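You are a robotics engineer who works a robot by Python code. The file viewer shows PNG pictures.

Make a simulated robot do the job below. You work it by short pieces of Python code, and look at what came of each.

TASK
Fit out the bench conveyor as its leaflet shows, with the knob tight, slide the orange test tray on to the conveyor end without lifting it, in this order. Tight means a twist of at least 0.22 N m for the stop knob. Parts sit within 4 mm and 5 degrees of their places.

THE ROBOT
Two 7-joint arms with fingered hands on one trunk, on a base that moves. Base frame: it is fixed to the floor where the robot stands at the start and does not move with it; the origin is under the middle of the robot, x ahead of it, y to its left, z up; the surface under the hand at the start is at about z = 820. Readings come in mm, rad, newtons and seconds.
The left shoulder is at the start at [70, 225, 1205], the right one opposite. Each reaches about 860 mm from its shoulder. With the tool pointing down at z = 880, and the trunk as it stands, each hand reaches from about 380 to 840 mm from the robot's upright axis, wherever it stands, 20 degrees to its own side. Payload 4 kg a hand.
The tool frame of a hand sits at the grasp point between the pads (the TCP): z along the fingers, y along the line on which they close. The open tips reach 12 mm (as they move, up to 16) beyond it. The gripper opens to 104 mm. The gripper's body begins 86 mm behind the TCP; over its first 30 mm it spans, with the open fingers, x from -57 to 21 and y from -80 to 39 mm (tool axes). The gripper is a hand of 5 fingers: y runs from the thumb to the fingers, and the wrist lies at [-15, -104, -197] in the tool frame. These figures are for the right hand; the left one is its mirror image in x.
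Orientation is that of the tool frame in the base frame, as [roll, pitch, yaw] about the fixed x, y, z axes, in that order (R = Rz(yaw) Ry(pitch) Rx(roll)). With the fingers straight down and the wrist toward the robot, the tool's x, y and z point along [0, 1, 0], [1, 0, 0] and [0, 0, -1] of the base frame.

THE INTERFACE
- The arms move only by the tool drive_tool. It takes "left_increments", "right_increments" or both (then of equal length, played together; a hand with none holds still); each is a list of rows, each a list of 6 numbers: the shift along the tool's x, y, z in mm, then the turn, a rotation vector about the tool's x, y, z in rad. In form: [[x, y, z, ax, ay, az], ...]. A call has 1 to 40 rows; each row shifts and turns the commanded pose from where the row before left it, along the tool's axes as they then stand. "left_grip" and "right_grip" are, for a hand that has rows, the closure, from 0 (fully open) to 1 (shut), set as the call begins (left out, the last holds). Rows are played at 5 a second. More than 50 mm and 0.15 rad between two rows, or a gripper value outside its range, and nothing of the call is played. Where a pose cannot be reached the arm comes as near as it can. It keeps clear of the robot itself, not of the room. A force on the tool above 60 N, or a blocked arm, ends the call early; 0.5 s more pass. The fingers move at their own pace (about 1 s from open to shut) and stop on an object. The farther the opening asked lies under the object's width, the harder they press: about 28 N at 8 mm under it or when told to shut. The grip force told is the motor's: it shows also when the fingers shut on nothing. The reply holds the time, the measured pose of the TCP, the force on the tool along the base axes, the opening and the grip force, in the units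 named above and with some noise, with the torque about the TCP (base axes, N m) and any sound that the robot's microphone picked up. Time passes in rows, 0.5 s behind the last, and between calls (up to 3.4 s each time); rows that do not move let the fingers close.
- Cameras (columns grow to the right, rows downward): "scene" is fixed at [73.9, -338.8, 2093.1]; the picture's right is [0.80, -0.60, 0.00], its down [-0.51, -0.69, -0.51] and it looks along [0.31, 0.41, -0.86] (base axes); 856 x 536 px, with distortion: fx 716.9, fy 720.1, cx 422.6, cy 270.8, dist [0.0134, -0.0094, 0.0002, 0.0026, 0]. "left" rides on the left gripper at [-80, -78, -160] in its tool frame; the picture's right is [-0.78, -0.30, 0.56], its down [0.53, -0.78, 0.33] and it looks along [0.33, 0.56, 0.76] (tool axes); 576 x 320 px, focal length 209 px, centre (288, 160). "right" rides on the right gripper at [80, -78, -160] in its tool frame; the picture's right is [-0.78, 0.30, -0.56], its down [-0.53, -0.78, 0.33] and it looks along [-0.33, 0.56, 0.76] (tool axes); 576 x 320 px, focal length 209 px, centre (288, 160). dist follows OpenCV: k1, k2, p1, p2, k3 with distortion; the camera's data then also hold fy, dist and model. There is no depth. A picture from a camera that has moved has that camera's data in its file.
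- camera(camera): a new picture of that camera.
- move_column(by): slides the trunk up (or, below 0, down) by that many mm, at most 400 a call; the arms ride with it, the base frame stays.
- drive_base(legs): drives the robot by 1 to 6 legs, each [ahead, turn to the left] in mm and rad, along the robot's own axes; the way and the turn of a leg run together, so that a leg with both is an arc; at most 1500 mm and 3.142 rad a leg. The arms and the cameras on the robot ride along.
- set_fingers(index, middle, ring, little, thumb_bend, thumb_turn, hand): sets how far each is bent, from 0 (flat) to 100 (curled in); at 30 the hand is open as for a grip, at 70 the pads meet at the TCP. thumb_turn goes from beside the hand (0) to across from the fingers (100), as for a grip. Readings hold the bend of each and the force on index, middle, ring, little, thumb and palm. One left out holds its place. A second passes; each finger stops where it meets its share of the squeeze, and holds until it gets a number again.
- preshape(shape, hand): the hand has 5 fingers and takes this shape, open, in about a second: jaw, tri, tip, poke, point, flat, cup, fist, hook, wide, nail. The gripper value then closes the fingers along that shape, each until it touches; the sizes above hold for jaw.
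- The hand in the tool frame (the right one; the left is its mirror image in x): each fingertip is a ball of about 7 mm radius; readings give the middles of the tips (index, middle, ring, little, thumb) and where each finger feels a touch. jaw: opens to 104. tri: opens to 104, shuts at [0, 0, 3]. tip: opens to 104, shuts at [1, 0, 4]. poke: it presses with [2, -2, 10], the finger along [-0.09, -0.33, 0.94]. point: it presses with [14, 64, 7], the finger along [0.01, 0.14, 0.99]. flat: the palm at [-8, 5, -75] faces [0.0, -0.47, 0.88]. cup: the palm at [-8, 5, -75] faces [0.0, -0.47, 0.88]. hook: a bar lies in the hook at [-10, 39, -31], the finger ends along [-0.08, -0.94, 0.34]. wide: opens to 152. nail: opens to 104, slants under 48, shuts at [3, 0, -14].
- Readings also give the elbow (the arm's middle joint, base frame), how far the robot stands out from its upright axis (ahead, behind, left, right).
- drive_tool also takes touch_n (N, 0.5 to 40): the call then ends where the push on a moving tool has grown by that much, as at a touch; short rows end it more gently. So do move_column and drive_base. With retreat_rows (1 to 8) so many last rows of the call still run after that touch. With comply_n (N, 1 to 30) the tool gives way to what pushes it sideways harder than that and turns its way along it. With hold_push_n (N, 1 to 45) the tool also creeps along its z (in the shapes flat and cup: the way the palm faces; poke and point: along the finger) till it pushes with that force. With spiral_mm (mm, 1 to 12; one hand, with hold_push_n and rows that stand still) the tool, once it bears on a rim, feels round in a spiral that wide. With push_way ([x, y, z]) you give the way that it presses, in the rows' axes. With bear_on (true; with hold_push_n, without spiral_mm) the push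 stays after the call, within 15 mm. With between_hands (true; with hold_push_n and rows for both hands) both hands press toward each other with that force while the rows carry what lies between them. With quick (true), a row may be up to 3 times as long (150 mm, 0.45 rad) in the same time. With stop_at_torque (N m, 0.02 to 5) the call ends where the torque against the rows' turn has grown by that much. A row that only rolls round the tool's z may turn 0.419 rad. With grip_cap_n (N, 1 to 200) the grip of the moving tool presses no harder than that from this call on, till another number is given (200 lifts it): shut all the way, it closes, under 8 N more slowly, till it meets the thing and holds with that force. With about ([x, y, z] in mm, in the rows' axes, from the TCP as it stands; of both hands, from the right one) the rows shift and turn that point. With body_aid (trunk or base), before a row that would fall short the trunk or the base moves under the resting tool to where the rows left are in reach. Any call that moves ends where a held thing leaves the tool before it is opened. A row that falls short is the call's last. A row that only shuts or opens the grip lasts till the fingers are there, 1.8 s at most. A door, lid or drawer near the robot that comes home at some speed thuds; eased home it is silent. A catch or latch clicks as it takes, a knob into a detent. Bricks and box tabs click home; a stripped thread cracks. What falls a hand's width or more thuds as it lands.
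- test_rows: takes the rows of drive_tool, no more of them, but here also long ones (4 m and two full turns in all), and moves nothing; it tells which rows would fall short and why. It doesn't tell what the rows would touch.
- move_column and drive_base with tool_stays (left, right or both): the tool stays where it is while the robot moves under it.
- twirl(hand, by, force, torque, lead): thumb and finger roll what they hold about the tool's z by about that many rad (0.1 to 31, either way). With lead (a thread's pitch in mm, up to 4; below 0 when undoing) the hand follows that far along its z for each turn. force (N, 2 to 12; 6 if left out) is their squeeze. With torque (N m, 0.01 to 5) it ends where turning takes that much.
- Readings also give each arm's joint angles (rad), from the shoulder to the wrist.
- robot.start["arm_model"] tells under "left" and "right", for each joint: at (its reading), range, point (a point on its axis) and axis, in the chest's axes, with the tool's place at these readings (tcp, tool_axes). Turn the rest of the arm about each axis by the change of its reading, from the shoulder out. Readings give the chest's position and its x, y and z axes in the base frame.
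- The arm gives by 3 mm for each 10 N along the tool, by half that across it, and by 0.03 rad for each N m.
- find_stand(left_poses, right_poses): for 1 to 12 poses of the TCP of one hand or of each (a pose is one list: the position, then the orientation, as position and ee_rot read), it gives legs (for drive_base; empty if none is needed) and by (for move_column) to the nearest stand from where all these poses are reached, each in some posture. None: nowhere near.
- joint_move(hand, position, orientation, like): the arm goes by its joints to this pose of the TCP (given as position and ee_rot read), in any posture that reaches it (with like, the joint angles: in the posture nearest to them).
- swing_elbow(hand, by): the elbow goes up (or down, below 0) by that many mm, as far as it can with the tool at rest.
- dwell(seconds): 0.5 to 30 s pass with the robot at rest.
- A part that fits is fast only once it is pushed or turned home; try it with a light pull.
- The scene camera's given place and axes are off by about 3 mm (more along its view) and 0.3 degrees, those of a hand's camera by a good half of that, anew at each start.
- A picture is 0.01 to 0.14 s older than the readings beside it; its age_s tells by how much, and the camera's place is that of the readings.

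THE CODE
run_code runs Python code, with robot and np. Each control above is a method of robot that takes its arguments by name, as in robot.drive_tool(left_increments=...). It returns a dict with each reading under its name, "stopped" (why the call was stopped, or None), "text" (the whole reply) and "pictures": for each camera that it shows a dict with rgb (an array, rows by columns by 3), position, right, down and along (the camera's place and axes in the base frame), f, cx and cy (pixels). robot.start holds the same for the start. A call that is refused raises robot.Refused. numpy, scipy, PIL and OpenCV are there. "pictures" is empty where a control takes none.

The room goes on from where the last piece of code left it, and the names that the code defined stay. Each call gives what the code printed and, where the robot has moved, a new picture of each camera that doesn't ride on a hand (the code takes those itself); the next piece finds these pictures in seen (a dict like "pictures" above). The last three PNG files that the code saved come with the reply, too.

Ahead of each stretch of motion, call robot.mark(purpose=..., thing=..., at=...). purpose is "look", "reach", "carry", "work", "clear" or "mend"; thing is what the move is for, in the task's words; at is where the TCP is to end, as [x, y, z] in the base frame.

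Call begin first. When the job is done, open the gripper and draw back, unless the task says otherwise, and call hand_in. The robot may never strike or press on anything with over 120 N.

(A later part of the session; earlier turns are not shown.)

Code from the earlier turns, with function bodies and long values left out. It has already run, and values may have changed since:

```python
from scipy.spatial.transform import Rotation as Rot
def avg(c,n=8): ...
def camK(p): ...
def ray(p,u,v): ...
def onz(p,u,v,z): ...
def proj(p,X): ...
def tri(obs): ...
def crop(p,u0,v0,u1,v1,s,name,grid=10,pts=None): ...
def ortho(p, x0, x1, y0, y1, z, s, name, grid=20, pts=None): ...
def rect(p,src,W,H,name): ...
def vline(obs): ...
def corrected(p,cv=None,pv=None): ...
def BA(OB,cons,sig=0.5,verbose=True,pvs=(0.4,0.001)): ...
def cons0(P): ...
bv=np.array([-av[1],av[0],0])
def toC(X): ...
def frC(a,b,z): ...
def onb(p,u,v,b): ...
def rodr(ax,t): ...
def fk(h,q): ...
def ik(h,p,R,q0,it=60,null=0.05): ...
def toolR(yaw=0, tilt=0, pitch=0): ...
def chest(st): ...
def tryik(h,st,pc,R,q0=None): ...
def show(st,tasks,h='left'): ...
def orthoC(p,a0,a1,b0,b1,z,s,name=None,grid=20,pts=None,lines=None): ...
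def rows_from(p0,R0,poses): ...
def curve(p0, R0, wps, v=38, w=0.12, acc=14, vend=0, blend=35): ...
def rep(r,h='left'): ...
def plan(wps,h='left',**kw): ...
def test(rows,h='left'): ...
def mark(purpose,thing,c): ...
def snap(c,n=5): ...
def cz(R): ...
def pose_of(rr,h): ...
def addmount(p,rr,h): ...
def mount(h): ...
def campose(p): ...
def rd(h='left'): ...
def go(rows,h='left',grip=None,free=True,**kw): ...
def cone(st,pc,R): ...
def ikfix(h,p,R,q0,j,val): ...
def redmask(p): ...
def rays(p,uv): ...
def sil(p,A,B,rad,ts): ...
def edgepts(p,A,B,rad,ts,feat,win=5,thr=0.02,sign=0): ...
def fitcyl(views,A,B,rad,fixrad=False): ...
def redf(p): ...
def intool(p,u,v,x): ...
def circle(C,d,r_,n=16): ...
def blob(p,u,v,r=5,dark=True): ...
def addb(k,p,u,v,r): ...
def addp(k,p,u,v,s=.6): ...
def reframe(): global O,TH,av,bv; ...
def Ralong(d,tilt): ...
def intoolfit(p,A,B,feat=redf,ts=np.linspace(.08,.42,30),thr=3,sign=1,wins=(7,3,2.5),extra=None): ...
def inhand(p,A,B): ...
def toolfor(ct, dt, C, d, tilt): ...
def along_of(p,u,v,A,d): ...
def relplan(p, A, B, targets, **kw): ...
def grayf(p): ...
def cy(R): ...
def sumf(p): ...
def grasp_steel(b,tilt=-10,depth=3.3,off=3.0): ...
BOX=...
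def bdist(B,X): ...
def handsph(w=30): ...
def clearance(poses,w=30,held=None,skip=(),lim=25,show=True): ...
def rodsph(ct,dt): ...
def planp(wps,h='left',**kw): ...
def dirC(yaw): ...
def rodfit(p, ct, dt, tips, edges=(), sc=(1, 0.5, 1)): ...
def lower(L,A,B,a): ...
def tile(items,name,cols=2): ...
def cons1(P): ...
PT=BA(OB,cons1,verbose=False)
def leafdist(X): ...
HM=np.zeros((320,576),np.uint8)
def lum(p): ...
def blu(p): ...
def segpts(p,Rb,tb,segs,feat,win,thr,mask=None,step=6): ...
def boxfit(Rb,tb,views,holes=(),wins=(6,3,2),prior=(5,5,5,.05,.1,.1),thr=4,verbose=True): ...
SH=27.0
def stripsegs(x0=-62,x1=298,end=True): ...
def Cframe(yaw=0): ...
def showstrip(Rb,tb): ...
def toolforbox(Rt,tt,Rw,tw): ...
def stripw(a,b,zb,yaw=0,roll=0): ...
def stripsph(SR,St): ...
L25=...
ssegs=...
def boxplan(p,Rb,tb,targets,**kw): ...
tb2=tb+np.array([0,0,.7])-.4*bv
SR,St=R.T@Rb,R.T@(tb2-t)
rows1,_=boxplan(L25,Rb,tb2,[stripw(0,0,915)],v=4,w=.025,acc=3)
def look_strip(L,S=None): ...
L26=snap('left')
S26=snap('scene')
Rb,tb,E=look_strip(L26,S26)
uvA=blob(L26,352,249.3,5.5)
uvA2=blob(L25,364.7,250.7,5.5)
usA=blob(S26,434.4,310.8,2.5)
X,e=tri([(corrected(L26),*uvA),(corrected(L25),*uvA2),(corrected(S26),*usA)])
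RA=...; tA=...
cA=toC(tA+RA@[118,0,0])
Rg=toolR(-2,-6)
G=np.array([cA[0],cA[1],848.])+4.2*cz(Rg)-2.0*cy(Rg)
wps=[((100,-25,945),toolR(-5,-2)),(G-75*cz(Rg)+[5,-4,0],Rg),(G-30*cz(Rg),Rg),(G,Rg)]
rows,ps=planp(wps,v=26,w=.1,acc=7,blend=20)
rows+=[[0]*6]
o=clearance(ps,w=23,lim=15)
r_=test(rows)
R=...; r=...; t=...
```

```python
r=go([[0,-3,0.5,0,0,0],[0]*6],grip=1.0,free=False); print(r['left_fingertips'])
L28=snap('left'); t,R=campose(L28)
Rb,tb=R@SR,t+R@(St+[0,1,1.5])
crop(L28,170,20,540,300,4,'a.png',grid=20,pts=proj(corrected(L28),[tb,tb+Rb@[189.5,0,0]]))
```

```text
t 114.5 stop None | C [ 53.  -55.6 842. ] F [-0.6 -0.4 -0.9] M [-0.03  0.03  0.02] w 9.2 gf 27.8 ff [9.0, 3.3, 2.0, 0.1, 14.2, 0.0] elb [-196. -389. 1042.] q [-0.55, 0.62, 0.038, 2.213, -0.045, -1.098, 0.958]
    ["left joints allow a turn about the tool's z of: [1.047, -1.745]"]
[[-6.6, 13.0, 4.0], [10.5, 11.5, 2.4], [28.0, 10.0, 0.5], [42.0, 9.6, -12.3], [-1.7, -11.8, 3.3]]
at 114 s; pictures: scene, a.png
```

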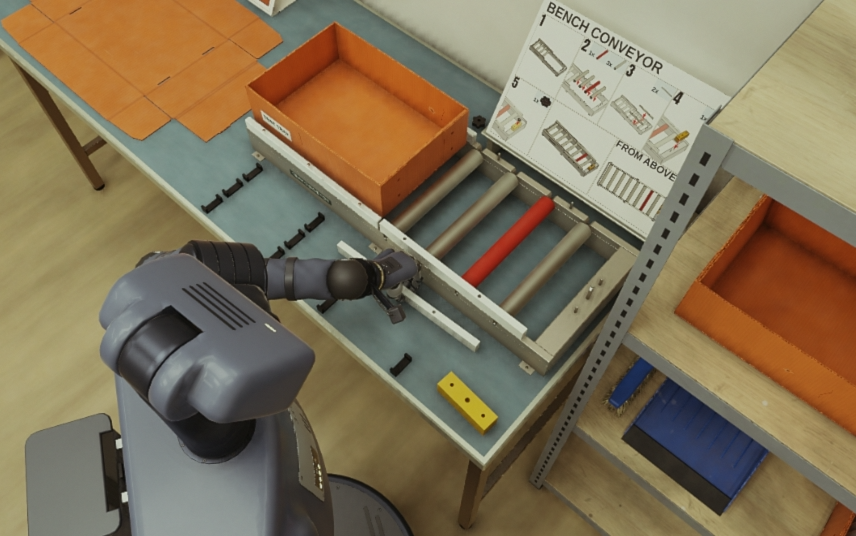

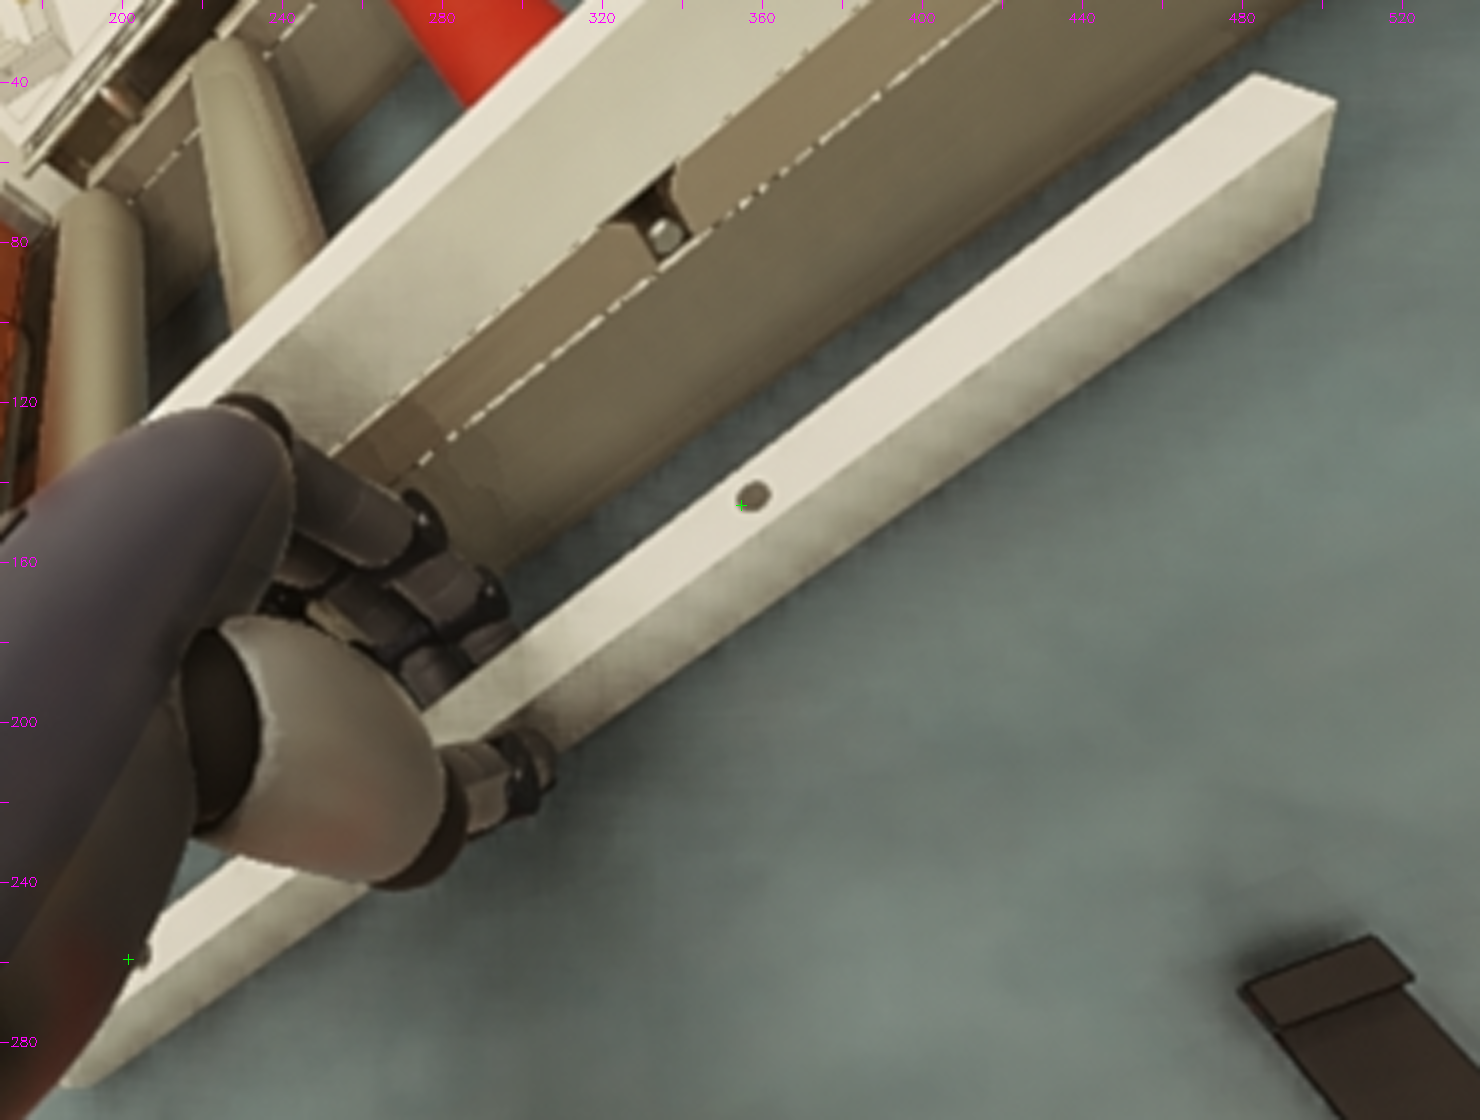

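```python
def handsph(w=30):
    h=w/2+7; S=[]
    for x,xm,dz,dy in [(-6,-13,0,2),(11,8,0,8),(28,28,-4,5),(43,47,-16,0)]:
        S+=[(x,h,4+dz,6.5),(x*.8+xm*.2,h+9+dy*.4,-7+dz,8),((x+xm)/2,h*.75+22+dy,-35+dz*.6,9),((x+xm)/2,h*.4+25+dy*.7,-57,10),(xm,27,-78,13)]
    S+=[(0,-h,3,6.5),(0,-h-6,-5,8.5),(0,-h*.9-12,-22,10),(0,-h*.75-22,-42,13),(2,-h*.4-30,-68,20),(8,-45,-95,28),(0,-5,-98,24),(32,-5,-98,24),(15,-35,-118,32),(15,-60,-140,38),(15,-80,-165,42),(15,-104,-197,46),(-80,-78,-160,26),(-45,-85,-170,15)]
    return np.array(S,float)
uv=blob(L28,357.7,143.3,5.5)
Rb,tb,E=boxfit(Rb,tb,[(L28,stripsegs(),lum,HM)],[(L28,(189.5,0,0),*uv,.3)],wins=(6,3,2),prior=(5,5,5,.1,.1,.1)); showstrip(Rb,tb)
SRold=SR.copy(); SR,St=R.T@Rb,R.T@(tb-t); print((St+SR@[118,0,0]).round(1),np.degrees(Rot.from_matrix(SRold.T@SR).as_rotvec()).round(1))
# expect the roll to settle as with the first strip
rv=Rot.from_matrix(SRold.T@SR).as_rotvec(); cen=St+SR@[118,0,-8]; SR=SR@rodr([1,0,0],-rv[0]); St=cen-SR@[118,0,-8]
wps=[toolforbox(SR,St,*stripw(*x)) for x in [(-58,-68,855,3,3),(5,-62,934,1,0),(12,20,940,0,0),(10,250,938,0,0),(2,294,921,0,0)]]
rows,ps=planp(wps,v=38,w=.1,acc=9,blend=30); rows+=[[0]*6]
o=clearance(ps,w=10,held=stripsph(SR,St),lim=15); r_=test(rows)
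print('seat clearance')
for zb in (910,905,900,896,892):
    p_,R_=toolforbox(SR,St,*stripw(0,295.9,zb)); print(zb,clearance([(frC(*p_),R_)],w=10,show=False).get(('hand','leaf')))
```

```text
n [110] med 0.07 bias 0.16 holes [-0.5 -1. ]
top holes [-63.9 -64.9 849.2] [125.2 -52.4 849.8] | bottom [-63.8 -64.2 822.2] [125.2 -51.7 822.8] | roll,pitch,yaw [ 1.46 -0.19  3.78]
[-2.  -0.9 -8.2] [-2.4 -1.6 -0.3]
   ('hand', 'nrail') (np.float64(4.2), 0, [10.0, 39.0, -35.0])
   ('hand', 'table') (np.float64(14.8), 0, [0.0, -12.0, 3.0])
   ('hand', 'nfit') (np.float64(5.2), 0, [10.0, 39.0, -35.0])
   ('hand', 'leaf') (np.float64(5.7), 17, [10.0, 24.0, -7.0])
   ('held', 'table') (np.float64(5.7), 0, [170.0, -20.0, 10.0])
   ('held', 'fstrip') (np.float64(8.0), 17, [170.0, -20.0, 10.0])
   ('held', 'fp1') (np.float64(10.8), 17, [117.0, -14.0, 11.0])
   ('held', 'fp2') (np.float64(10.8), 17, [-68.0, 5.0, 12.0])
19 rows: every row is in reach
left fingertips at the last pose, as now bent (base frame): [[831.0, 233.0, 937.0], [827.0, 249.0, 938.0], [824.0, 266.0, 940.0], [822.0, 280.0, 953.0], [805.0, 235.0, 937.0]]
seat clearance
910 (np.float64(-1.8), 0, [10.0, 24.0, -7.0])
905 (np.float64(-4.5), 0, [10.0, 24.0, -7.0])
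900 (np.float64(-7.3), 0, [10.0, 24.0, -7.0])
896 (np.float64(-9.4), 0, [10.0, 24.0, -7.0])
892 (np.float64(-11.6), 0, [10.0, 24.0, -7.0])
at 114 s; pictures: scene
```

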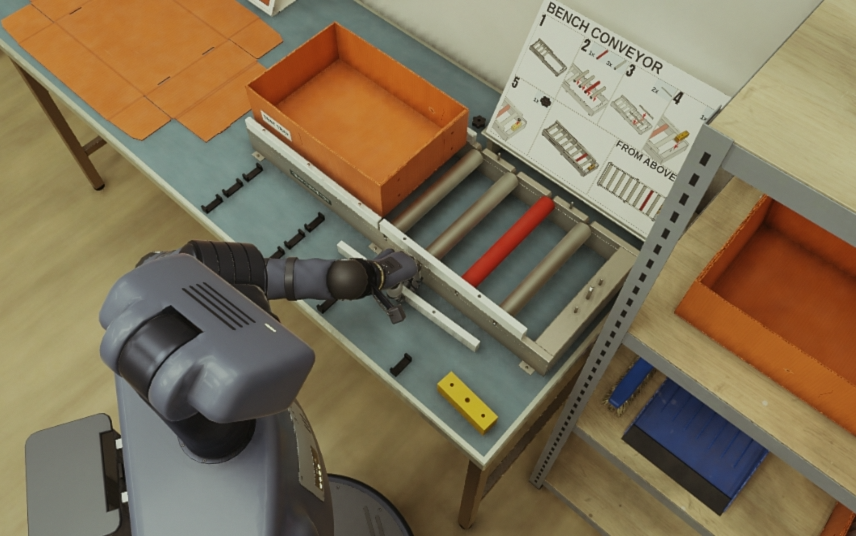

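```python
St=St+np.array([0,.9,1.8]); SR=SR@rodr([1,0,0],np.radians(-1.2))
for roll in (7,9,11):
    out=[]
    for zb in (921,910,905,901,897):
        p_,R_=toolforbox(SR,St,*stripw(0,295.9,zb,0,roll)); out.append((zb,clearance([(frC(*p_),R_)],w=10,show=False,lim=50)[('hand','leaf')][0]))
    print(roll,out)
def stripw(a,b,zb,yaw=0,roll=0):
    # a,b,zb: the underside of hole 1
    Rw=Cframe(yaw)@rodr([1,0,0],np.radians(roll)); return Rw,frC(a+118,b,zb)-Rw@[118,0,-SH]
for roll in (7,9,11):
    out=[]
    for zb in (921,910,905,901,897):
        p_,R_=toolforbox(SR,St,*stripw(0,295.9,zb,0,roll)); out.append((zb,clearance([(frC(*p_),R_)],w=10,show=False,lim=50)[('hand','leaf')][0]))
    print('about the underside',roll,out)
wps=[toolforbox(SR,St,*stripw(*x)) for x in [(-58,-68,855,3,3),(5,-62,936,1,3),(12,20,942,0,5),(10,250,940,0,9),(2,294,922,0,10)]]
rows,ps=planp(wps,v=38,w=.1,acc=9,blend=30); rows+=[[0]*6]
o=clearance(ps,w=10,held=stripsph(SR,St),lim=15); r_=test(rows)
if 'every row' in r_['text']:
    mark('carry','guide strip',(118,292,922))
    r=go(rows+[[0]*6],free=False); print(r['left_fingertips'],r['left_mean force'],r['left_bend'])
    L29=snap('left'); S29=snap('scene'); t,R=campose(L29)
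    Rb,tb=R@SR,t+R@St; showstrip(Rb,tb)
    crop(L29,150,0,540,310,4,'a.png',grid=20,pts=proj(corrected(L29),[tb,tb+Rb@[189.5,0,0],PT['fp1'],PT['fp2']]))
    crop(S29,450,110,640,260,8,'b.png',pts=proj(corrected(S29),[tb,tb+Rb@[189.5,0,0]]+[tb+Rb@[x,y,0] for x in (-62,298) for y in (-7,7)]))
```

```text
7 [(921, np.float64(8.2)), (910, np.float64(2.3)), (905, np.float64(-0.4)), (901, np.float64(-2.6)), (897, np.float64(-4.8))]
9 [(921, np.float64(8.9)), (910, np.float64(2.9)), (905, np.float64(0.2)), (901, np.float64(-2.0)), (897, np.float64(-4.2))]
11 [(921, np.float64(9.5)), (910, np.float64(3.6)), (905, np.float64(0.8)), (901, np.float64(-1.3)), (897, np.float64(-3.5))]
about the underside 7 [(921, np.float64(10.9)), (910, np.float64(4.9)), (905, np.float64(2.2)), (901, np.float64(0.0)), (897, np.float64(-2.1))]
about the underside 9 [(921, np.float64(12.2)), (910, np.float64(6.3)), (905, np.float64(3.6)), (901, np.float64(1.4)), (897, np.float64(-0.8))]
about the underside 11 [(921, np.float64(13.6)), (910, np.float64(7.6)), (905, np.float64(4.9)), (901, np.float64(2.7)), (897, np.float64(0.6))]
   ('hand', 'nrail') (np.float64(4.5), 0, [10.0, 39.0, -35.0])
   ('hand', 'table') (np.float64(14.7), 0, [0.0, -12.0, 3.0])
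   ('hand', 'nfit') (np.float64(5.5), 0, [10.0, 39.0, -35.0])
   ('held', 'table') (np.float64(3.9), 0, [170.0, -20.0, 12.0])
   ('held', 'fstrip') (np.float64(8.4), 17, [170.0, -20.0, 12.0])
   ('held', 'fp1') (np.float64(11.7), 17, [117.0, -14.0, 13.0])
   ('held', 'fp2') (np.float64(11.7), 17, [-68.0, 6.0, 14.0])
19 rows: every row is in reach
left fingertips at the last pose, as now bent (base frame): [[827.0, 232.0, 942.0], [823.0, 248.0, 943.0], [820.0, 265.0, 945.0], [815.0, 279.0, 958.0], [802.0, 235.0, 938.0]]
t 118.9 stop None | C [120.8 291.6 942.1] F [-0.9  0.5 -1.6] M [0.03 0.04 0.  ] w 7.0 gf 28.4 ff [14.5, 7.8, 3.3, 0.0, 25.8, 0.1] elb [ -37. -138. 1073.] q [0.632, 0.6, -0.216, 1.175, 0.267, -0.951, 0.435]
    ["left joints allow a turn about the tool's z of: [1.222, -1.396]"]
[[-3.6, 13.0, 3.5], [10.8, 11.2, 4.0], [28.2, 7.4, -0.4], [42.1, 8.6, -12.3], [1.8, -10.9, 2.1]] [0.09, -0.2, -1.34] [66.0, 68.0, 70.0, 70.0, 66.0, 100.0]
top holes [  4.5 289.8 950.8] [194.  288.8 949.7] | bottom [  4.3 294.6 924.2] [193.8 293.6 923.1] | roll,pitch,yaw [10.09  0.34 -0.3 ]
at 119 s; pictures: scene, a.png, b.png
```

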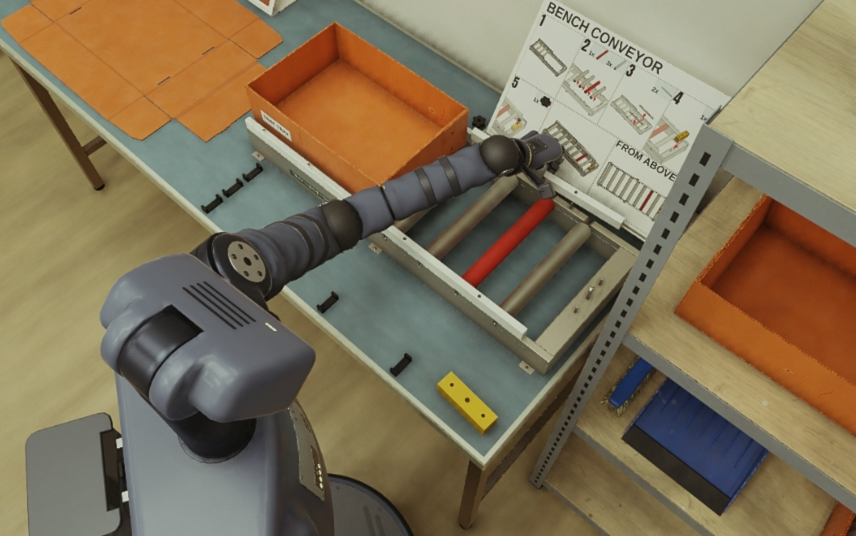

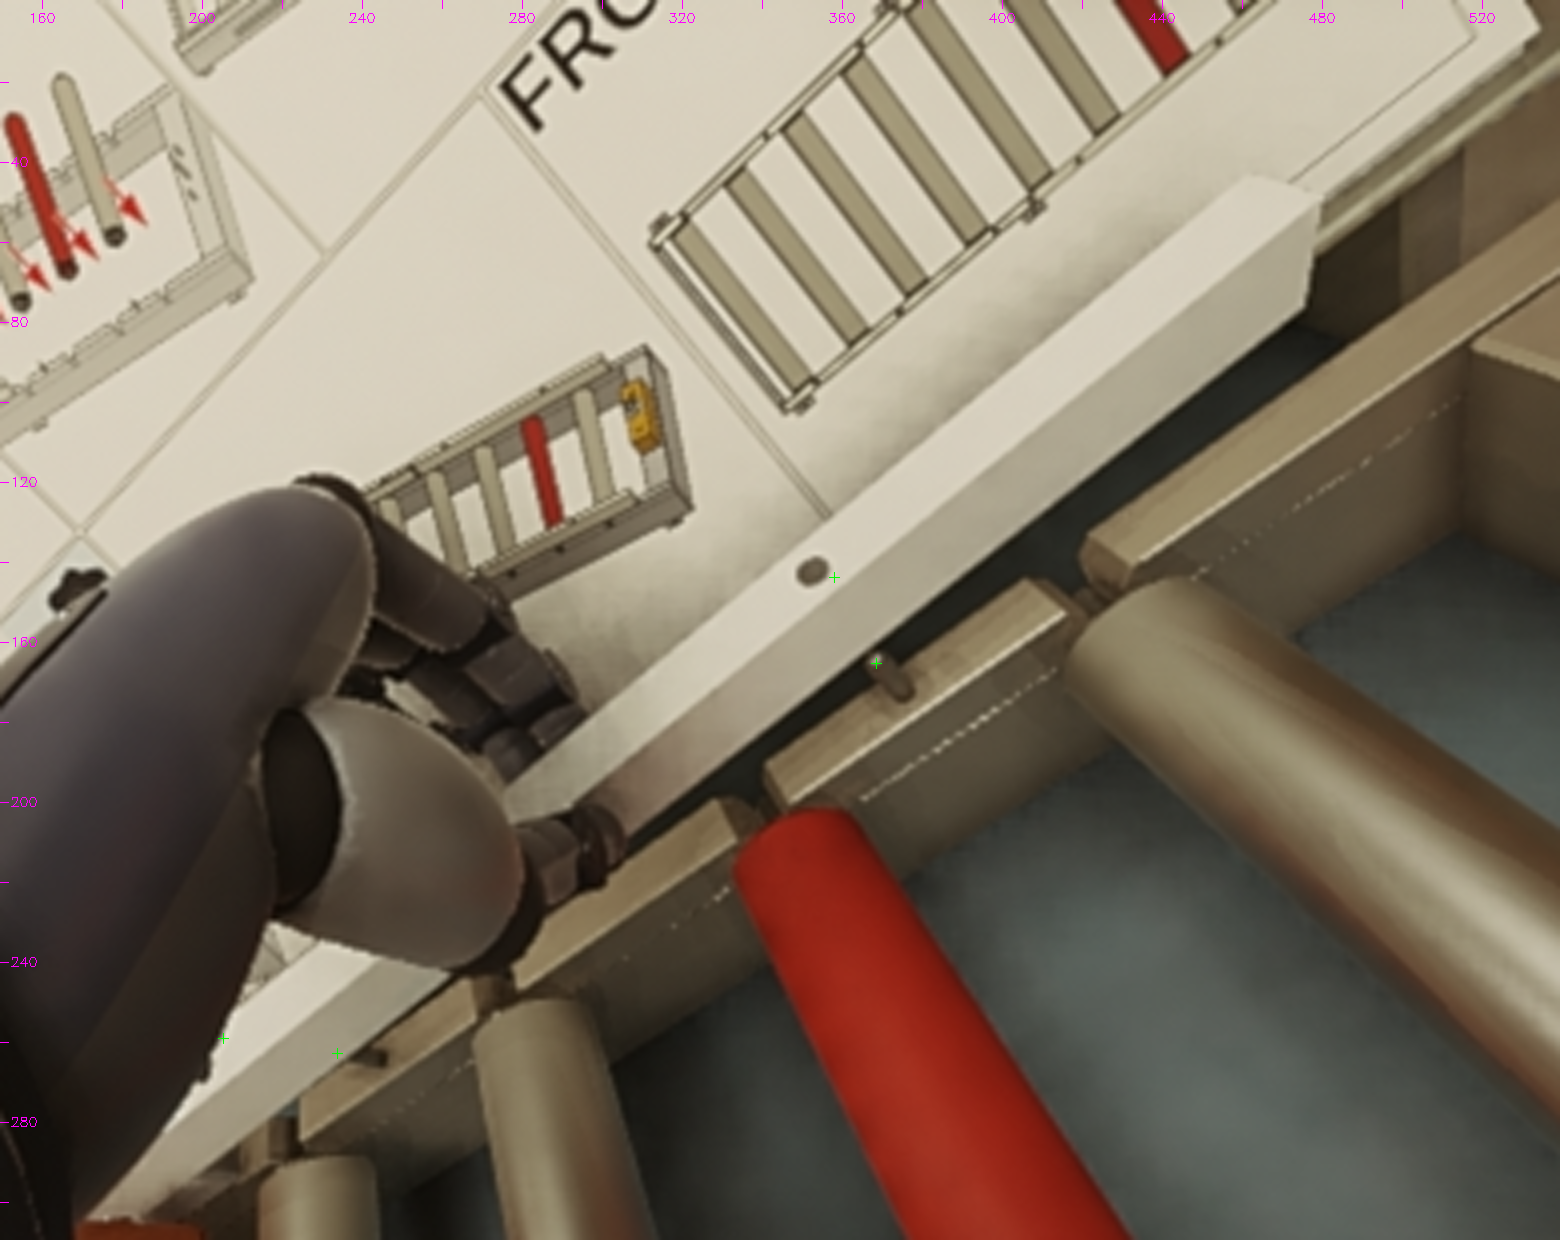

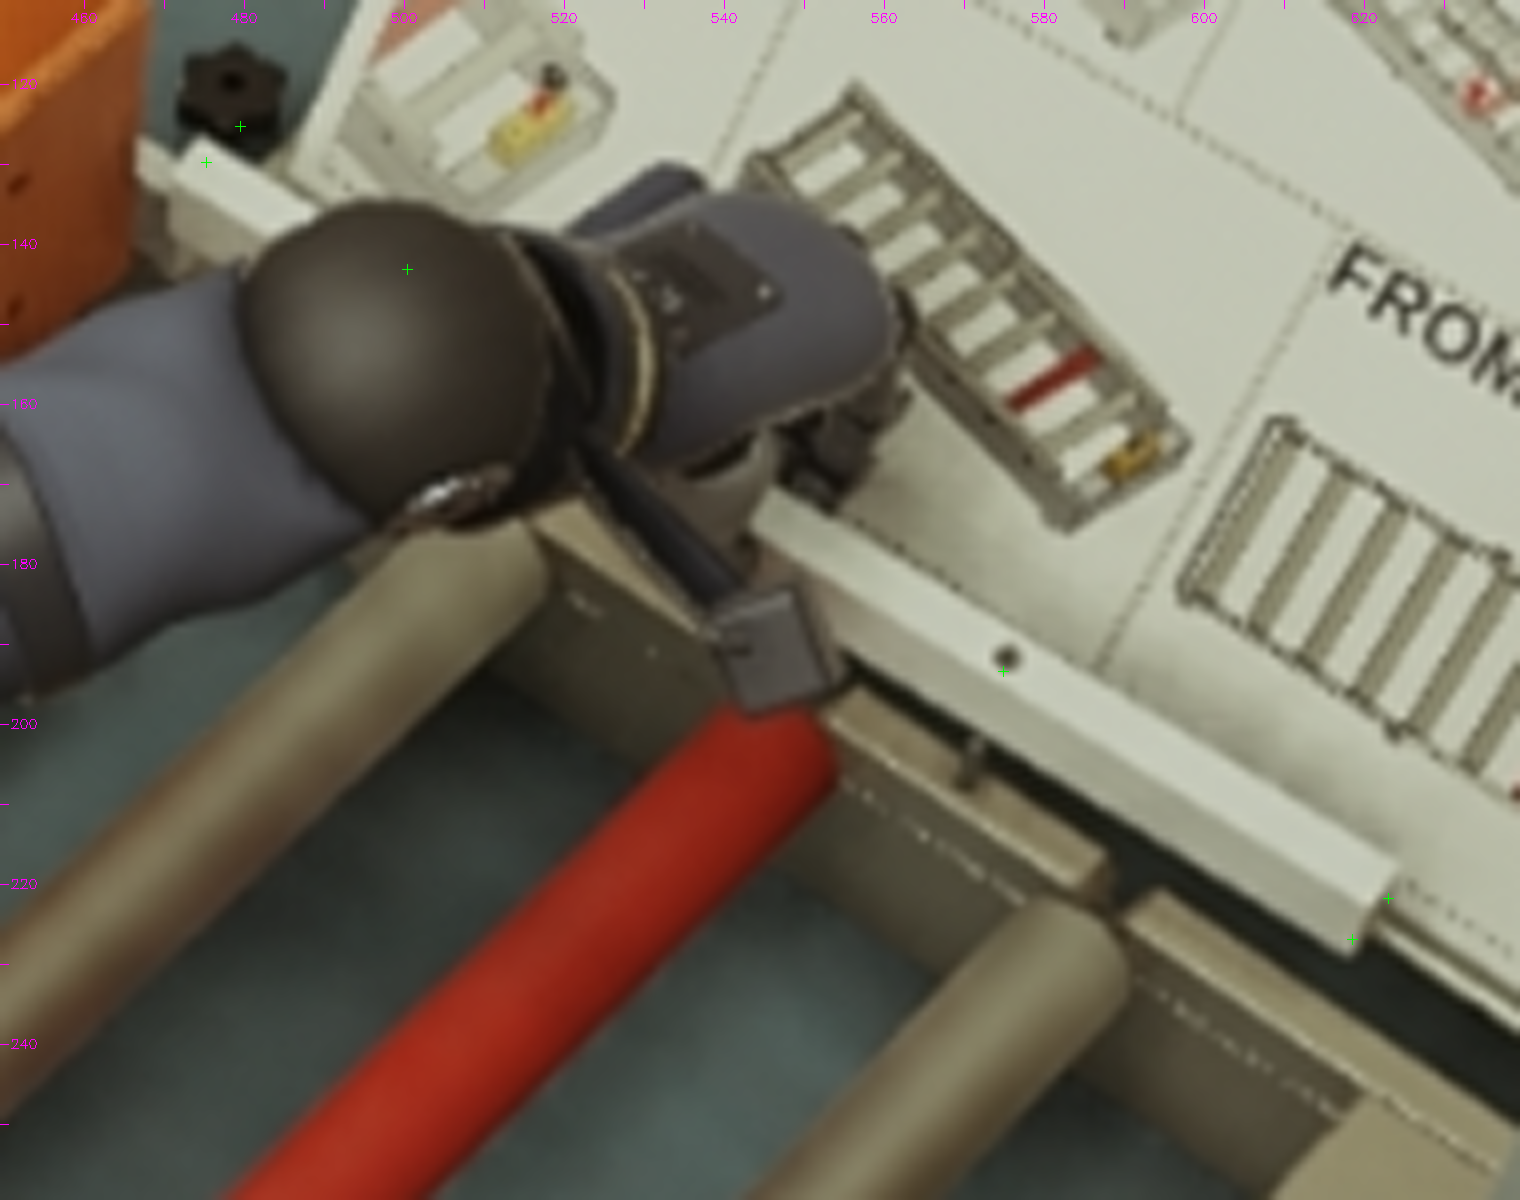

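```python
uv=blob(L29,352.6,142.3,5.5); us=blob(S29,575.3,191.5,2.5); print(uv,us,toC(tri([(corrected(L29),*uv),(corrected(S29),*us)])[0]))
H=[(L29,(189.5,0,0),*uv,.3),(S29,(189.5,0,0),*us,.3),(L29,(298,7,0),462.5,43,1),(L29,(298,-7,0),480,49.5,1),(L29,(298,-7,-SH),475.5,77,1),(S29,(298,7,0),624.3,216.8,.7),(S29,(298,-7,-SH),618.5,228.8,.7),(S29,(-62,7,0),474.6,126.6,.7),(S29,(-62,-7,0),470.7,131,.7),(L29,(0,0,0),200.5,266,1.5)]
Rb,tb,E=boxfit(Rb,tb,[],H,wins=(1,),prior=(5,5,5,.1,.1,.1)); showstrip(Rb,tb)
lsegs=[((-62,-7,0),(298,-7,0),(0,-1,0),1),((-62,-7,-SH),(298,-7,-SH),(0,-1,-1),1),((120,7,0),(230,7,0),(0,1,0),1)]
ssegs2=[((150,-7,0),(298,-7,0),(0,-1,0),1),((150,-7,-SH),(298,-7,-SH),(0,-1,-1),1),((-58,7,0),(-35,7,0),(0,1,0),1)]
Rb,tb,E=boxfit(Rb,tb,[(L29,lsegs,lum,HM),(S29,ssegs2,lum,None)],H,wins=(3,2),prior=(5,5,5,.1,.1,.1)); showstrip(Rb,tb)
t,R=campose(L29); print('centre plane in tool',(R.T@(tb+Rb@[118,0,-9]-t)).round(1))
q=corrected(L29)
pp=[PT['fp1'],PT['fp2']]+circle(frC(189.6,295.9,891.3),np.array([1e-4,0,1.]),2.8,8)+circle(frC(0,295.9,891.3),np.array([1e-4,0,1.]),2.8,8)+[frC(a,288.9,891.3) for a in range(-30,350,10)]
pp=np.r_[proj(q,pp),proj(q,[tb+Rb@[x,y,z] for x in range(-60,300,10) for y,z in [(-7,0),(7,0),(-7,-SH)]])]
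tile([(L29,335,125,60,60,12,pp),(L29,190,230,60,60,12,pp)],'a.png')
```

```text
(np.float64(352.67), np.float64(142.47)) (np.float64(575.38), np.float64(191.89)) [191.71791822 293.8840513  948.71178592]
n [] med 0.33 bias 0.15 holes [-0.2  2.9  0.6 -1.3 -0.2  0.7  0.7  0.   0.  -0.9  1.2  1.4  0.3  0.2
  0.3 -0.3  0.2  0.3  0.1  0.9]
top holes [  2.2 281.8 954.2] [191.  296.  946.4] | bottom [8.000e-01 2.865e+02 9.277e+02] [189.6 300.7 919.9] | roll,pitch,yaw [10.25  2.37  4.31]
n [99, 51] med 0.27 bias 0.37 holes [-1.7  0.6  1.3 -2.3 -0.6  0.1  0.3 -1.1  0.6 -1.5  1.4  1.1  0.3  0.2
  0.7 -0.6  0.6 -0.2 -0.   0.4]
top holes [  2.3 282.5 954.6] [191.1 296.5 946.9] | bottom [9.000e-01 2.865e+02 9.279e+02] [189.7 300.5 920.2] | roll,pitch,yaw [8.69 2.32 4.24]
centre plane in tool [1.2 0.5 3.3]
at 119 s; pictures: a.png
```

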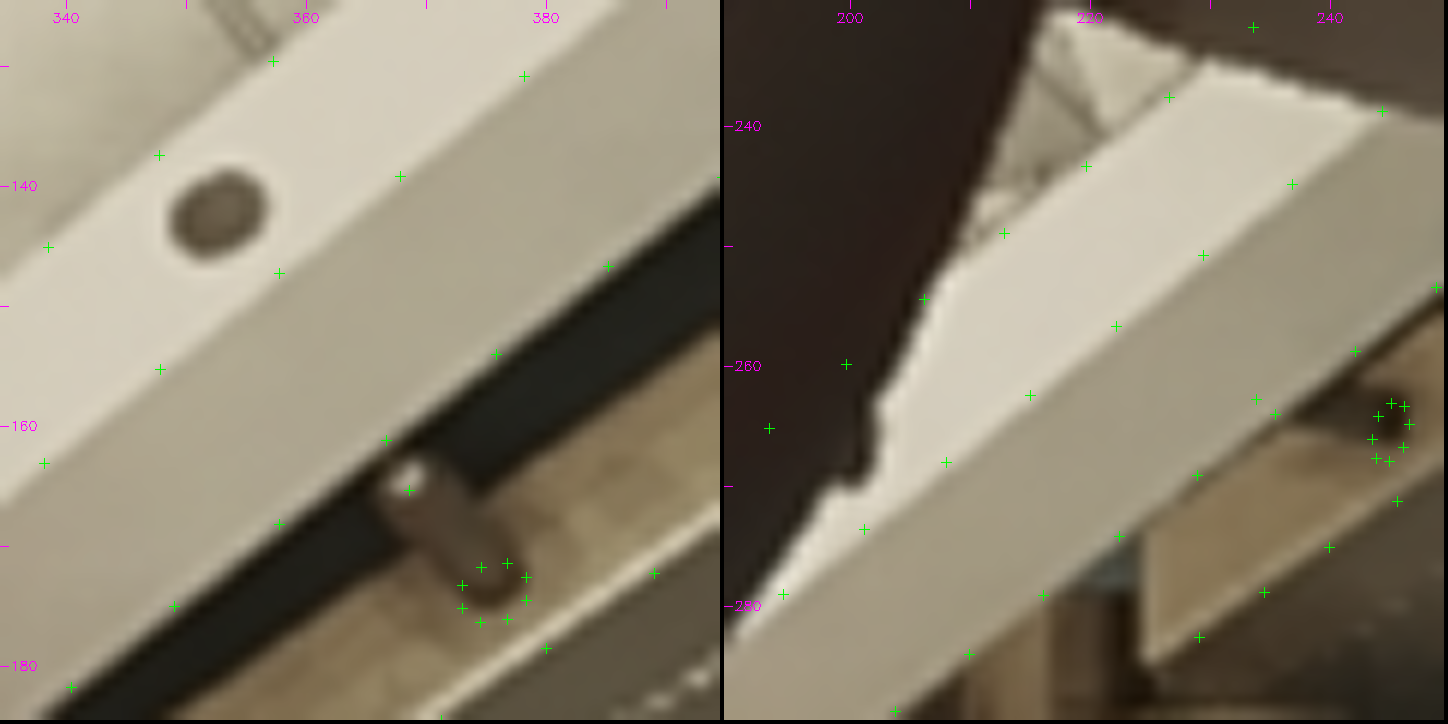

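```python
t,R=campose(L29); SR,St=R.T@Rb,R.T@(tb-t)
print('in hand',St.round(1),np.degrees(Rot.from_matrix(SR).as_euler('xyz')).round(1))
showstrip(Rb,tb)
for roll in (0,4,7,9,11):
  for zb in (915,905,900):
    Rw,tw=stripw(0,296.3,zb,0,roll); p,Rn=toolforbox(SR,St,Rw,tw)
    print(roll,zb,p.round(1),cz(Rn),cy(Rn))
    clearance([(frC(*p),Rn)],w=14,held=stripsph(SR,St),lim=12)
tile([crop(L29,0,0,576,320,2,None)] ,'a.png') if False else None
crop(L29,0,0,576,320,2,'a.png')
```

```text
905 [118.9 295.4 926.3] [ 0.0599516   0.07398213 -0.9954559 ] [0.17341974 0.98131247 0.08337524]
   ('hand', 'leaf') (np.float64(-2.5), 0, [10.0, 26.0, -7.0])
   ('held', 'fstrip') (np.float64(4.8), 0, [172.0, -30.0, 4.0])
   ('held', 'fp1') (np.float64(-5.2), 0, [119.0, -21.0, 7.0])
   ('held', 'fp2') (np.float64(-4.8), 0, [-72.0, 13.0, 19.0])
   ('held', 'leaf') (np.float64(9.5), 0, [163.0, -29.0, 4.0])
0 900 [118.9 295.4 921.3] [ 0.0599516   0.07398213 -0.9954559 ] [0.17341974 0.98131247 0.08337524]
   ('hand', 'leaf') (np.float64(-5.3), 0, [10.0, 26.0, -7.0])
   ('held', 'fstrip') (np.float64(4.8), 0, [171.0, -29.0, -9.0])
   ('held', 'frail') (np.float64(7.8), 0, [172.0, -30.0, 4.0])
   ('held', 'fp1') (np.float64(-8.4), 0, [119.0, -21.0, 7.0])
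   ('held', 'fp2') (np.float64(-5.8), 0, [-72.0, 13.0, 19.0])
   ('held', 'red') (np.float64(8.0), 0, [-38.0, 6.0, 17.0])
   ('held', 's1') (np.float64(8.0), 0, [154.0, -27.0, 5.0])
   ('held', 's2') (np.float64(8.0), 0, [58.0, -10.0, 11.0])
   ('held', 's4') (np.float64(8.0), 0, [-116.0, 20.0, 21.0])
   ('held', 'leaf') (np.float64(9.5), 0, [163.0, -29.0, 4.0])
4 915 [118.9 293.9 936.2] [ 0.0599516   0.1432414  -0.98787029] [0.17341974 0.97310608 0.15162504]
   ('hand', 'leaf') (np.float64(5.6), 0, [10.0, 26.0, -7.0])
   ('held', 'fstrip') (np.float64(4.8), 0, [172.0, -30.0, 4.0])
   ('held', 'fp1') (np.float64(4.8), 0, [119.0, -21.0, 7.0])
   ('held', 'fp2') (np.float64(4.9), 0, [-72.0, 13.0, 19.0])
4 905 [118.9 293.9 926.2] [ 0.0599516   0.1432414  -0.98787029] [0.17341974 0.97310608 0.15162504]
   ('hand', 'leaf') (np.float64(0.2), 0, [10.0, 26.0, -7.0])
   ('held', 'fstrip') (np.float64(4.8), 0, [172.0, -30.0, 4.0])
   ('held', 'fp1') (np.float64(-5.2), 0, [119.0, -21.0, 7.0])
   ('held', 'fp2') (np.float64(-4.8), 0, [-72.0, 13.0, 19.0])
   ('held', 'red') (np.float64(11.9), 0, [-38.0, 6.0, 17.0])
   ('held', 's1') (np.float64(11.9), 0, [154.0, -27.0, 5.0])
   ('held', 's2') (np.float64(11.9), 0, [58.0, -10.0, 11.0])
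   ('held', 's4') (np.float64(11.9), 0, [-116.0, 20.0, 21.0])
   ('held', 'leaf') (np.float64(10.0), 0, [163.0, -29.0, 4.0])
4 900 [118.9 293.9 921.2] [ 0.0599516   0.1432414  -0.98787029] [0.17341974 0.97310608 0.15162504]
   ('hand', 'leaf') (np.float64(-2.5), 0, [10.0, 26.0, -7.0])
   ('held', 'fstrip') (np.float64(4.8), 0, [172.0, -30.0, 4.0])
   ('held', 'frail') (np.float64(7.8), 0, [119.0, -21.0, 7.0])
   ('held', 'fp1') (np.float64(-8.4), 0, [119.0, -21.0, 7.0])
   ('held', 'fp2') (np.float64(-5.8), 0, [-72.0, 13.0, 19.0])
   ('held', 'red') (np.float64(7.7), 0, [-38.0, 6.0, 17.0])
   ('held', 's1') (np.float64(7.7), 0, [154.0, -27.0, 5.0])
   ('held', 's2') (np.float64(7.7), 0, [58.0, -10.0, 11.0])
   ('held', 's4') (np.float64(7.7), 0, [-116.0, 20.0, 21.0])
   ('held', 'leaf') (np.float64(10.0), 0, [163.0, -29.0, 4.0])
7 915 [118.9 292.8 936. ] [ 0.0599516   0.19474623 -0.97901977] [0.17341974 0.96383703 0.20234568]
   ('hand', 'leaf') (np.float64(7.7), 0, [10.0, 26.0, -7.0])
   ('held', 'fstrip') (np.float64(4.8), 0, [172.0, -30.0, 4.0])
   ('held', 'fp1') (np.float64(4.7), 0, [119.0, -21.0, 7.0])
   ('held', 'fp2') (np.float64(4.8), 0, [-72.0, 13.0, 19.0])
7 905 [118.9 292.8 926. ] [ 0.0599516   0.19474623 -0.97901977] [0.17341974 0.96383703 0.20234568]
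   ('hand', 'leaf') (np.float64(2.3), 0, [10.0, 26.0, -7.0])
   ('held', 'fstrip') (np.float64(4.8), 0, [172.0, -30.0, 4.0])
   ('held', 'fp1') (np.float64(-5.3), 0, [119.0, -21.0, 7.0])
   ('held', 'fp2') (np.float64(-4.8), 0, [-72.0, 13.0, 19.0])
   ('held', 'red') (np.float64(11.7), 0, [-38.0, 6.0, 17.0])
   ('held', 's1') (np.float64(11.7), 0, [154.0, -27.0, 5.0])
   ('held', 's2') (np.float64(11.7), 0, [85.0, -15.0, 9.0])
   ('held', 's4') (np.float64(11.7), 0, [-125.0, 22.0, 22.0])
   ('held', 'leaf') (np.float64(10.4), 0, [172.0, -30.0, 4.0])
7 900 [118.9 292.8 921. ] [ 0.0599516   0.19474623 -0.97901977] [0.17341974 0.96383703 0.20234568]
   ('hand', 'leaf') (np.float64(-0.4), 0, [10.0, 26.0, -7.0])
   ('held', 'fstrip') (np.float64(4.8), 0, [171.0, -29.0, -9.0])
   ('held', 'frail') (np.float64(7.7), 0, [-125.0, 22.0, 22.0])
   ('held', 'fp1') (np.float64(-8.4), 0, [119.0, -21.0, 7.0])
   ('held', 'fp2') (np.float64(-5.8), 0, [-72.0, 13.0, 19.0])
   ('held', 'red') (np.float64(7.4), 0, [-38.0, 6.0, 17.0])
   ('held', 's1') (np.float64(7.4), 0, [154.0, -27.0, 5.0])
   ('held', 's2') (np.float64(7.4), 0, [85.0, -15.0, 9.0])
   ('held', 's4') (np.float64(7.4), 0, [-125.0, 22.0, 22.0])
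   ('held', 'leaf') (np.float64(10.4), 0, [172.0, -30.0, 4.0])
9 915 [118.9 292.1 935.9] [ 0.0599516   0.2287949  -0.97162683] [0.17341974 0.95618812 0.23585984]
   ('hand', 'leaf') (np.float64(9.1), 0, [10.0, 26.0, -7.0])
   ('held', 'fstrip') (np.float64(4.8), 0, [172.0, -30.0, 4.0])
   ('held', 'fp1') (np.float64(4.7), 0, [119.0, -21.0, 7.0])
   ('held', 'fp2') (np.float64(4.8), 0, [-72.0, 13.0, 19.0])
9 905 [118.9 292.1 925.9] [ 0.0599516   0.2287949  -0.97162683] [0.17341974 0.95618812 0.23585984]
   ('hand', 'leaf') (np.float64(3.7), 0, [10.0, 26.0, -7.0])
   ('held', 'fstrip') (np.float64(4.8), 0, [172.0, -30.0, 4.0])
   ('held', 'fp1') (np.float64(-5.3), 0, [119.0, -21.0, 7.0])
   ('held', 'fp2') (np.float64(-4.8), 0, [-72.0, 13.0, 19.0])
   ('held', 'red') (np.float64(11.6), 0, [-20.0, 3.0, 16.0])
   ('held', 's1') (np.float64(11.6), 0, [154.0, -27.0, 5.0])
   ('held', 's2') (np.float64(11.6), 0, [58.0, -10.0, 11.0])
   ('held', 's4') (np.float64(11.6), 0, [-99.0, 17.0, 20.0])
   ('held', 'leaf') (np.float64(10.6), 0, [163.0, -29.0, 4.0])
9 900 [118.9 292.1 920.9] [ 0.0599516   0.2287949  -0.97162683] [0.17341974 0.95618812 0.23585984]
   ('hand', 'leaf') (np.float64(1.0), 0, [10.0, 26.0, -7.0])
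   ('held', 'fstrip') (np.float64(4.8), 0, [171.0, -29.0, -9.0])
   ('held', 'frail') (np.float64(7.7), 0, [-81.0, 14.0, 19.0])
   ('held', 'fp1') (np.float64(-8.4), 0, [119.0, -21.0, 7.0])
   ('held', 'fp2') (np.float64(-5.8), 0, [-72.0, 13.0, 19.0])
   ('held', 'red') (np.float64(7.3), 0, [-20.0, 3.0, 16.0])
   ('held', 's1') (np.float64(7.3), 0, [154.0, -27.0, 5.0])
   ('held', 's2') (np.float64(7.3), 0, [58.0, -10.0, 11.0])
   ('held', 's4') (np.float64(7.3), 0, [-99.0, 17.0, 20.0])
   ('held', 'leaf') (np.float64(10.6), 0, [163.0, -29.0, 4.0])
11 915 [118.9 291.3 935.7] [ 0.0599516   0.26256481 -0.96305012] [0.17341974 0.94737425 0.26908665]
   ('hand', 'leaf') (np.float64(10.5), 0, [10.0, 26.0, -7.0])
   ('held', 'fstrip') (np.float64(4.8), 0, [172.0, -30.0, 4.0])
   ('held', 'fp1') (np.float64(4.7), 0, [119.0, -21.0, 7.0])
   ('held', 'fp2') (np.float64(4.8), 0, [-72.0, 13.0, 19.0])
11 905 [118.9 291.3 925.7] [ 0.0599516   0.26256481 -0.96305012] [0.17341974 0.94737425 0.26908665]
   ('hand', 'leaf') (np.float64(5.1), 0, [10.0, 26.0, -7.0])
   ('held', 'fstrip') (np.float64(4.8), 0, [172.0, -30.0, 4.0])
   ('held', 'fp1') (np.float64(-5.3), 0, [119.0, -21.0, 7.0])
   ('held', 'fp2') (np.float64(-4.9), 0, [-72.0, 13.0, 19.0])
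   ('held', 'red') (np.float64(11.5), 0, [-29.0, 5.0, 16.0])
   ('held', 's1') (np.float64(11.5), 0, [172.0, -30.0, 4.0])
   ('held', 's2') (np.float64(11.5), 0, [67.0, -12.0, 10.0])
   ('held', 's4') (np.float64(11.5), 0, [-125.0, 22.0, 22.0])
   ('held', 'leaf') (np.float64(10.9), 0, [154.0, -27.0, 5.0])
11 900 [118.9 291.3 920.7] [ 0.0599516   0.26256481 -0.96305012] [0.17341974 0.94737425 0.26908665]
   ('hand', 'leaf') (np.float64(2.4), 0, [10.0, 26.0, -7.0])
   ('held', 'fstrip') (np.float64(4.8), 0, [171.0, -29.0, -9.0])
   ('held', 'frail') (np.float64(7.7), 0, [-125.0, 22.0, 22.0])
   ('held', 'fp1') (np.float64(-8.4), 0, [119.0, -21.0, 7.0])
   ('held', 'fp2') (np.float64(-5.8), 0, [-72.0, 13.0, 19.0])
   ('held', 'red') (np.float64(7.1), 0, [-29.0, 5.0, 16.0])
   ('held', 's1') (np.float64(7.1), 0, [172.0, -30.0, 4.0])
   ('held', 's2') (np.float64(7.1), 0, [67.0, -12.0, 10.0])
   ('held', 's4') (np.float64(7.1), 0, [-125.0, 22.0, 22.0])
   ('held', 'leaf') (np.float64(10.8), 0, [154.0, -27.0, 5.0])
at 119 s; pictures: a.png
```

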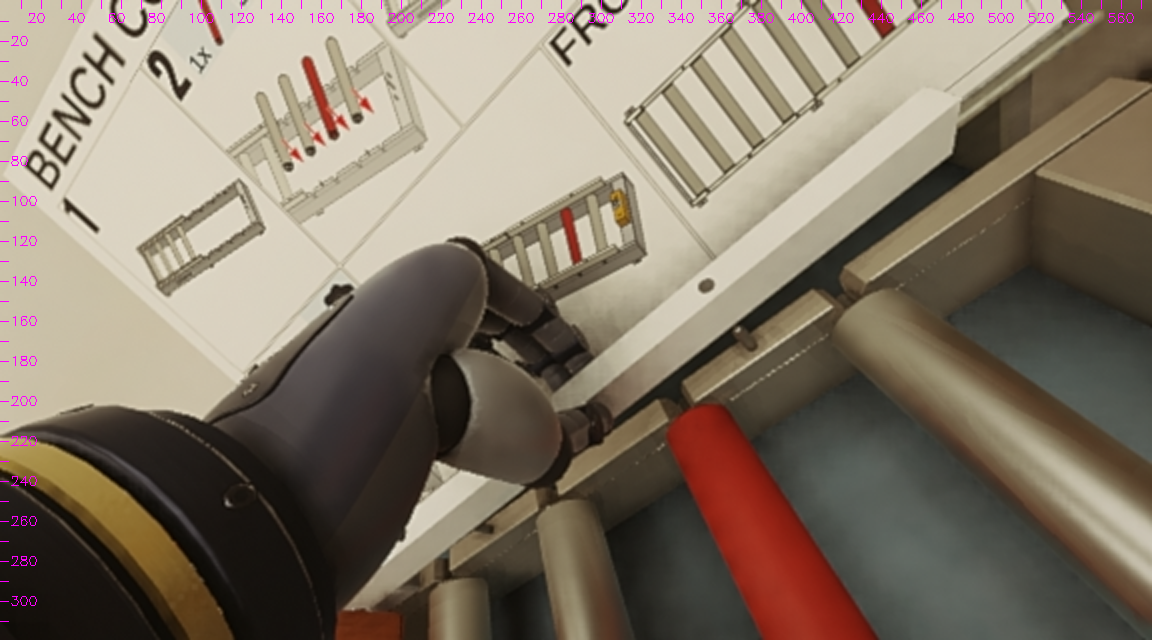

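```python
rows,ps=boxplan(L29,Rb,tb,[stripw(0,296.3,915,0,8)],v=4,w=.025,acc=3)
print(len(rows)); test(rows)
clearance(ps,w=14,held=stripsph(SR,St),lim=8)
mark('carry','second white strip',toC(ps[-1][0]))
r=go(rows+[[0]*6],touch_n=5)
L30=snap('left'); S30=snap('scene')
t,R=campose(L30); Rb,tb=R@SR,t+R@St
showstrip(Rb,tb)
import inspect
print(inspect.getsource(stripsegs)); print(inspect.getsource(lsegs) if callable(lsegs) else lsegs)
crop(L30,0,0,576,320,2,'a.png')
```

```text
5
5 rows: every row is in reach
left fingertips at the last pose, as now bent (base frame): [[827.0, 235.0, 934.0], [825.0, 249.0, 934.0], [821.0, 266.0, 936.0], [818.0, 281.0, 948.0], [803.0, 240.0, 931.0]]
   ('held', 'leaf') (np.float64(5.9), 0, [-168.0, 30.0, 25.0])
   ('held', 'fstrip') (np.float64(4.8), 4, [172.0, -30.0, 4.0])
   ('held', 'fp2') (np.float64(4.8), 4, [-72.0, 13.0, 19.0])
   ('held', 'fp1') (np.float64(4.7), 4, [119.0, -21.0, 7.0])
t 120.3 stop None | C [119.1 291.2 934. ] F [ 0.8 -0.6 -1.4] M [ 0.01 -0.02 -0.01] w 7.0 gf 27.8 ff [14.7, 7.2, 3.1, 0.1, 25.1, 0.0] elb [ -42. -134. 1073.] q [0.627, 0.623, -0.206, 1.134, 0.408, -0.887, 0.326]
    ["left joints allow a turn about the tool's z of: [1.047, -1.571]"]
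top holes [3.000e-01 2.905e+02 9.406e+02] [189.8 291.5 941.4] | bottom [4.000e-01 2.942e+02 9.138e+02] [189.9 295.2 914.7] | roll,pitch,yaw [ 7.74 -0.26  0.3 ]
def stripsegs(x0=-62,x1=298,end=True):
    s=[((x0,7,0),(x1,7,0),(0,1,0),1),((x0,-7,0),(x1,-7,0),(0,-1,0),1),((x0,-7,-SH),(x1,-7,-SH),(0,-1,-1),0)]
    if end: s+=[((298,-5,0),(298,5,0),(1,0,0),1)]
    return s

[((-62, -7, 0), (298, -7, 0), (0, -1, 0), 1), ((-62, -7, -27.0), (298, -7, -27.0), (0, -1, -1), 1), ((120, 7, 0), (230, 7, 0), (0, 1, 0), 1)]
at 120 s; pictures: scene, a.png
```

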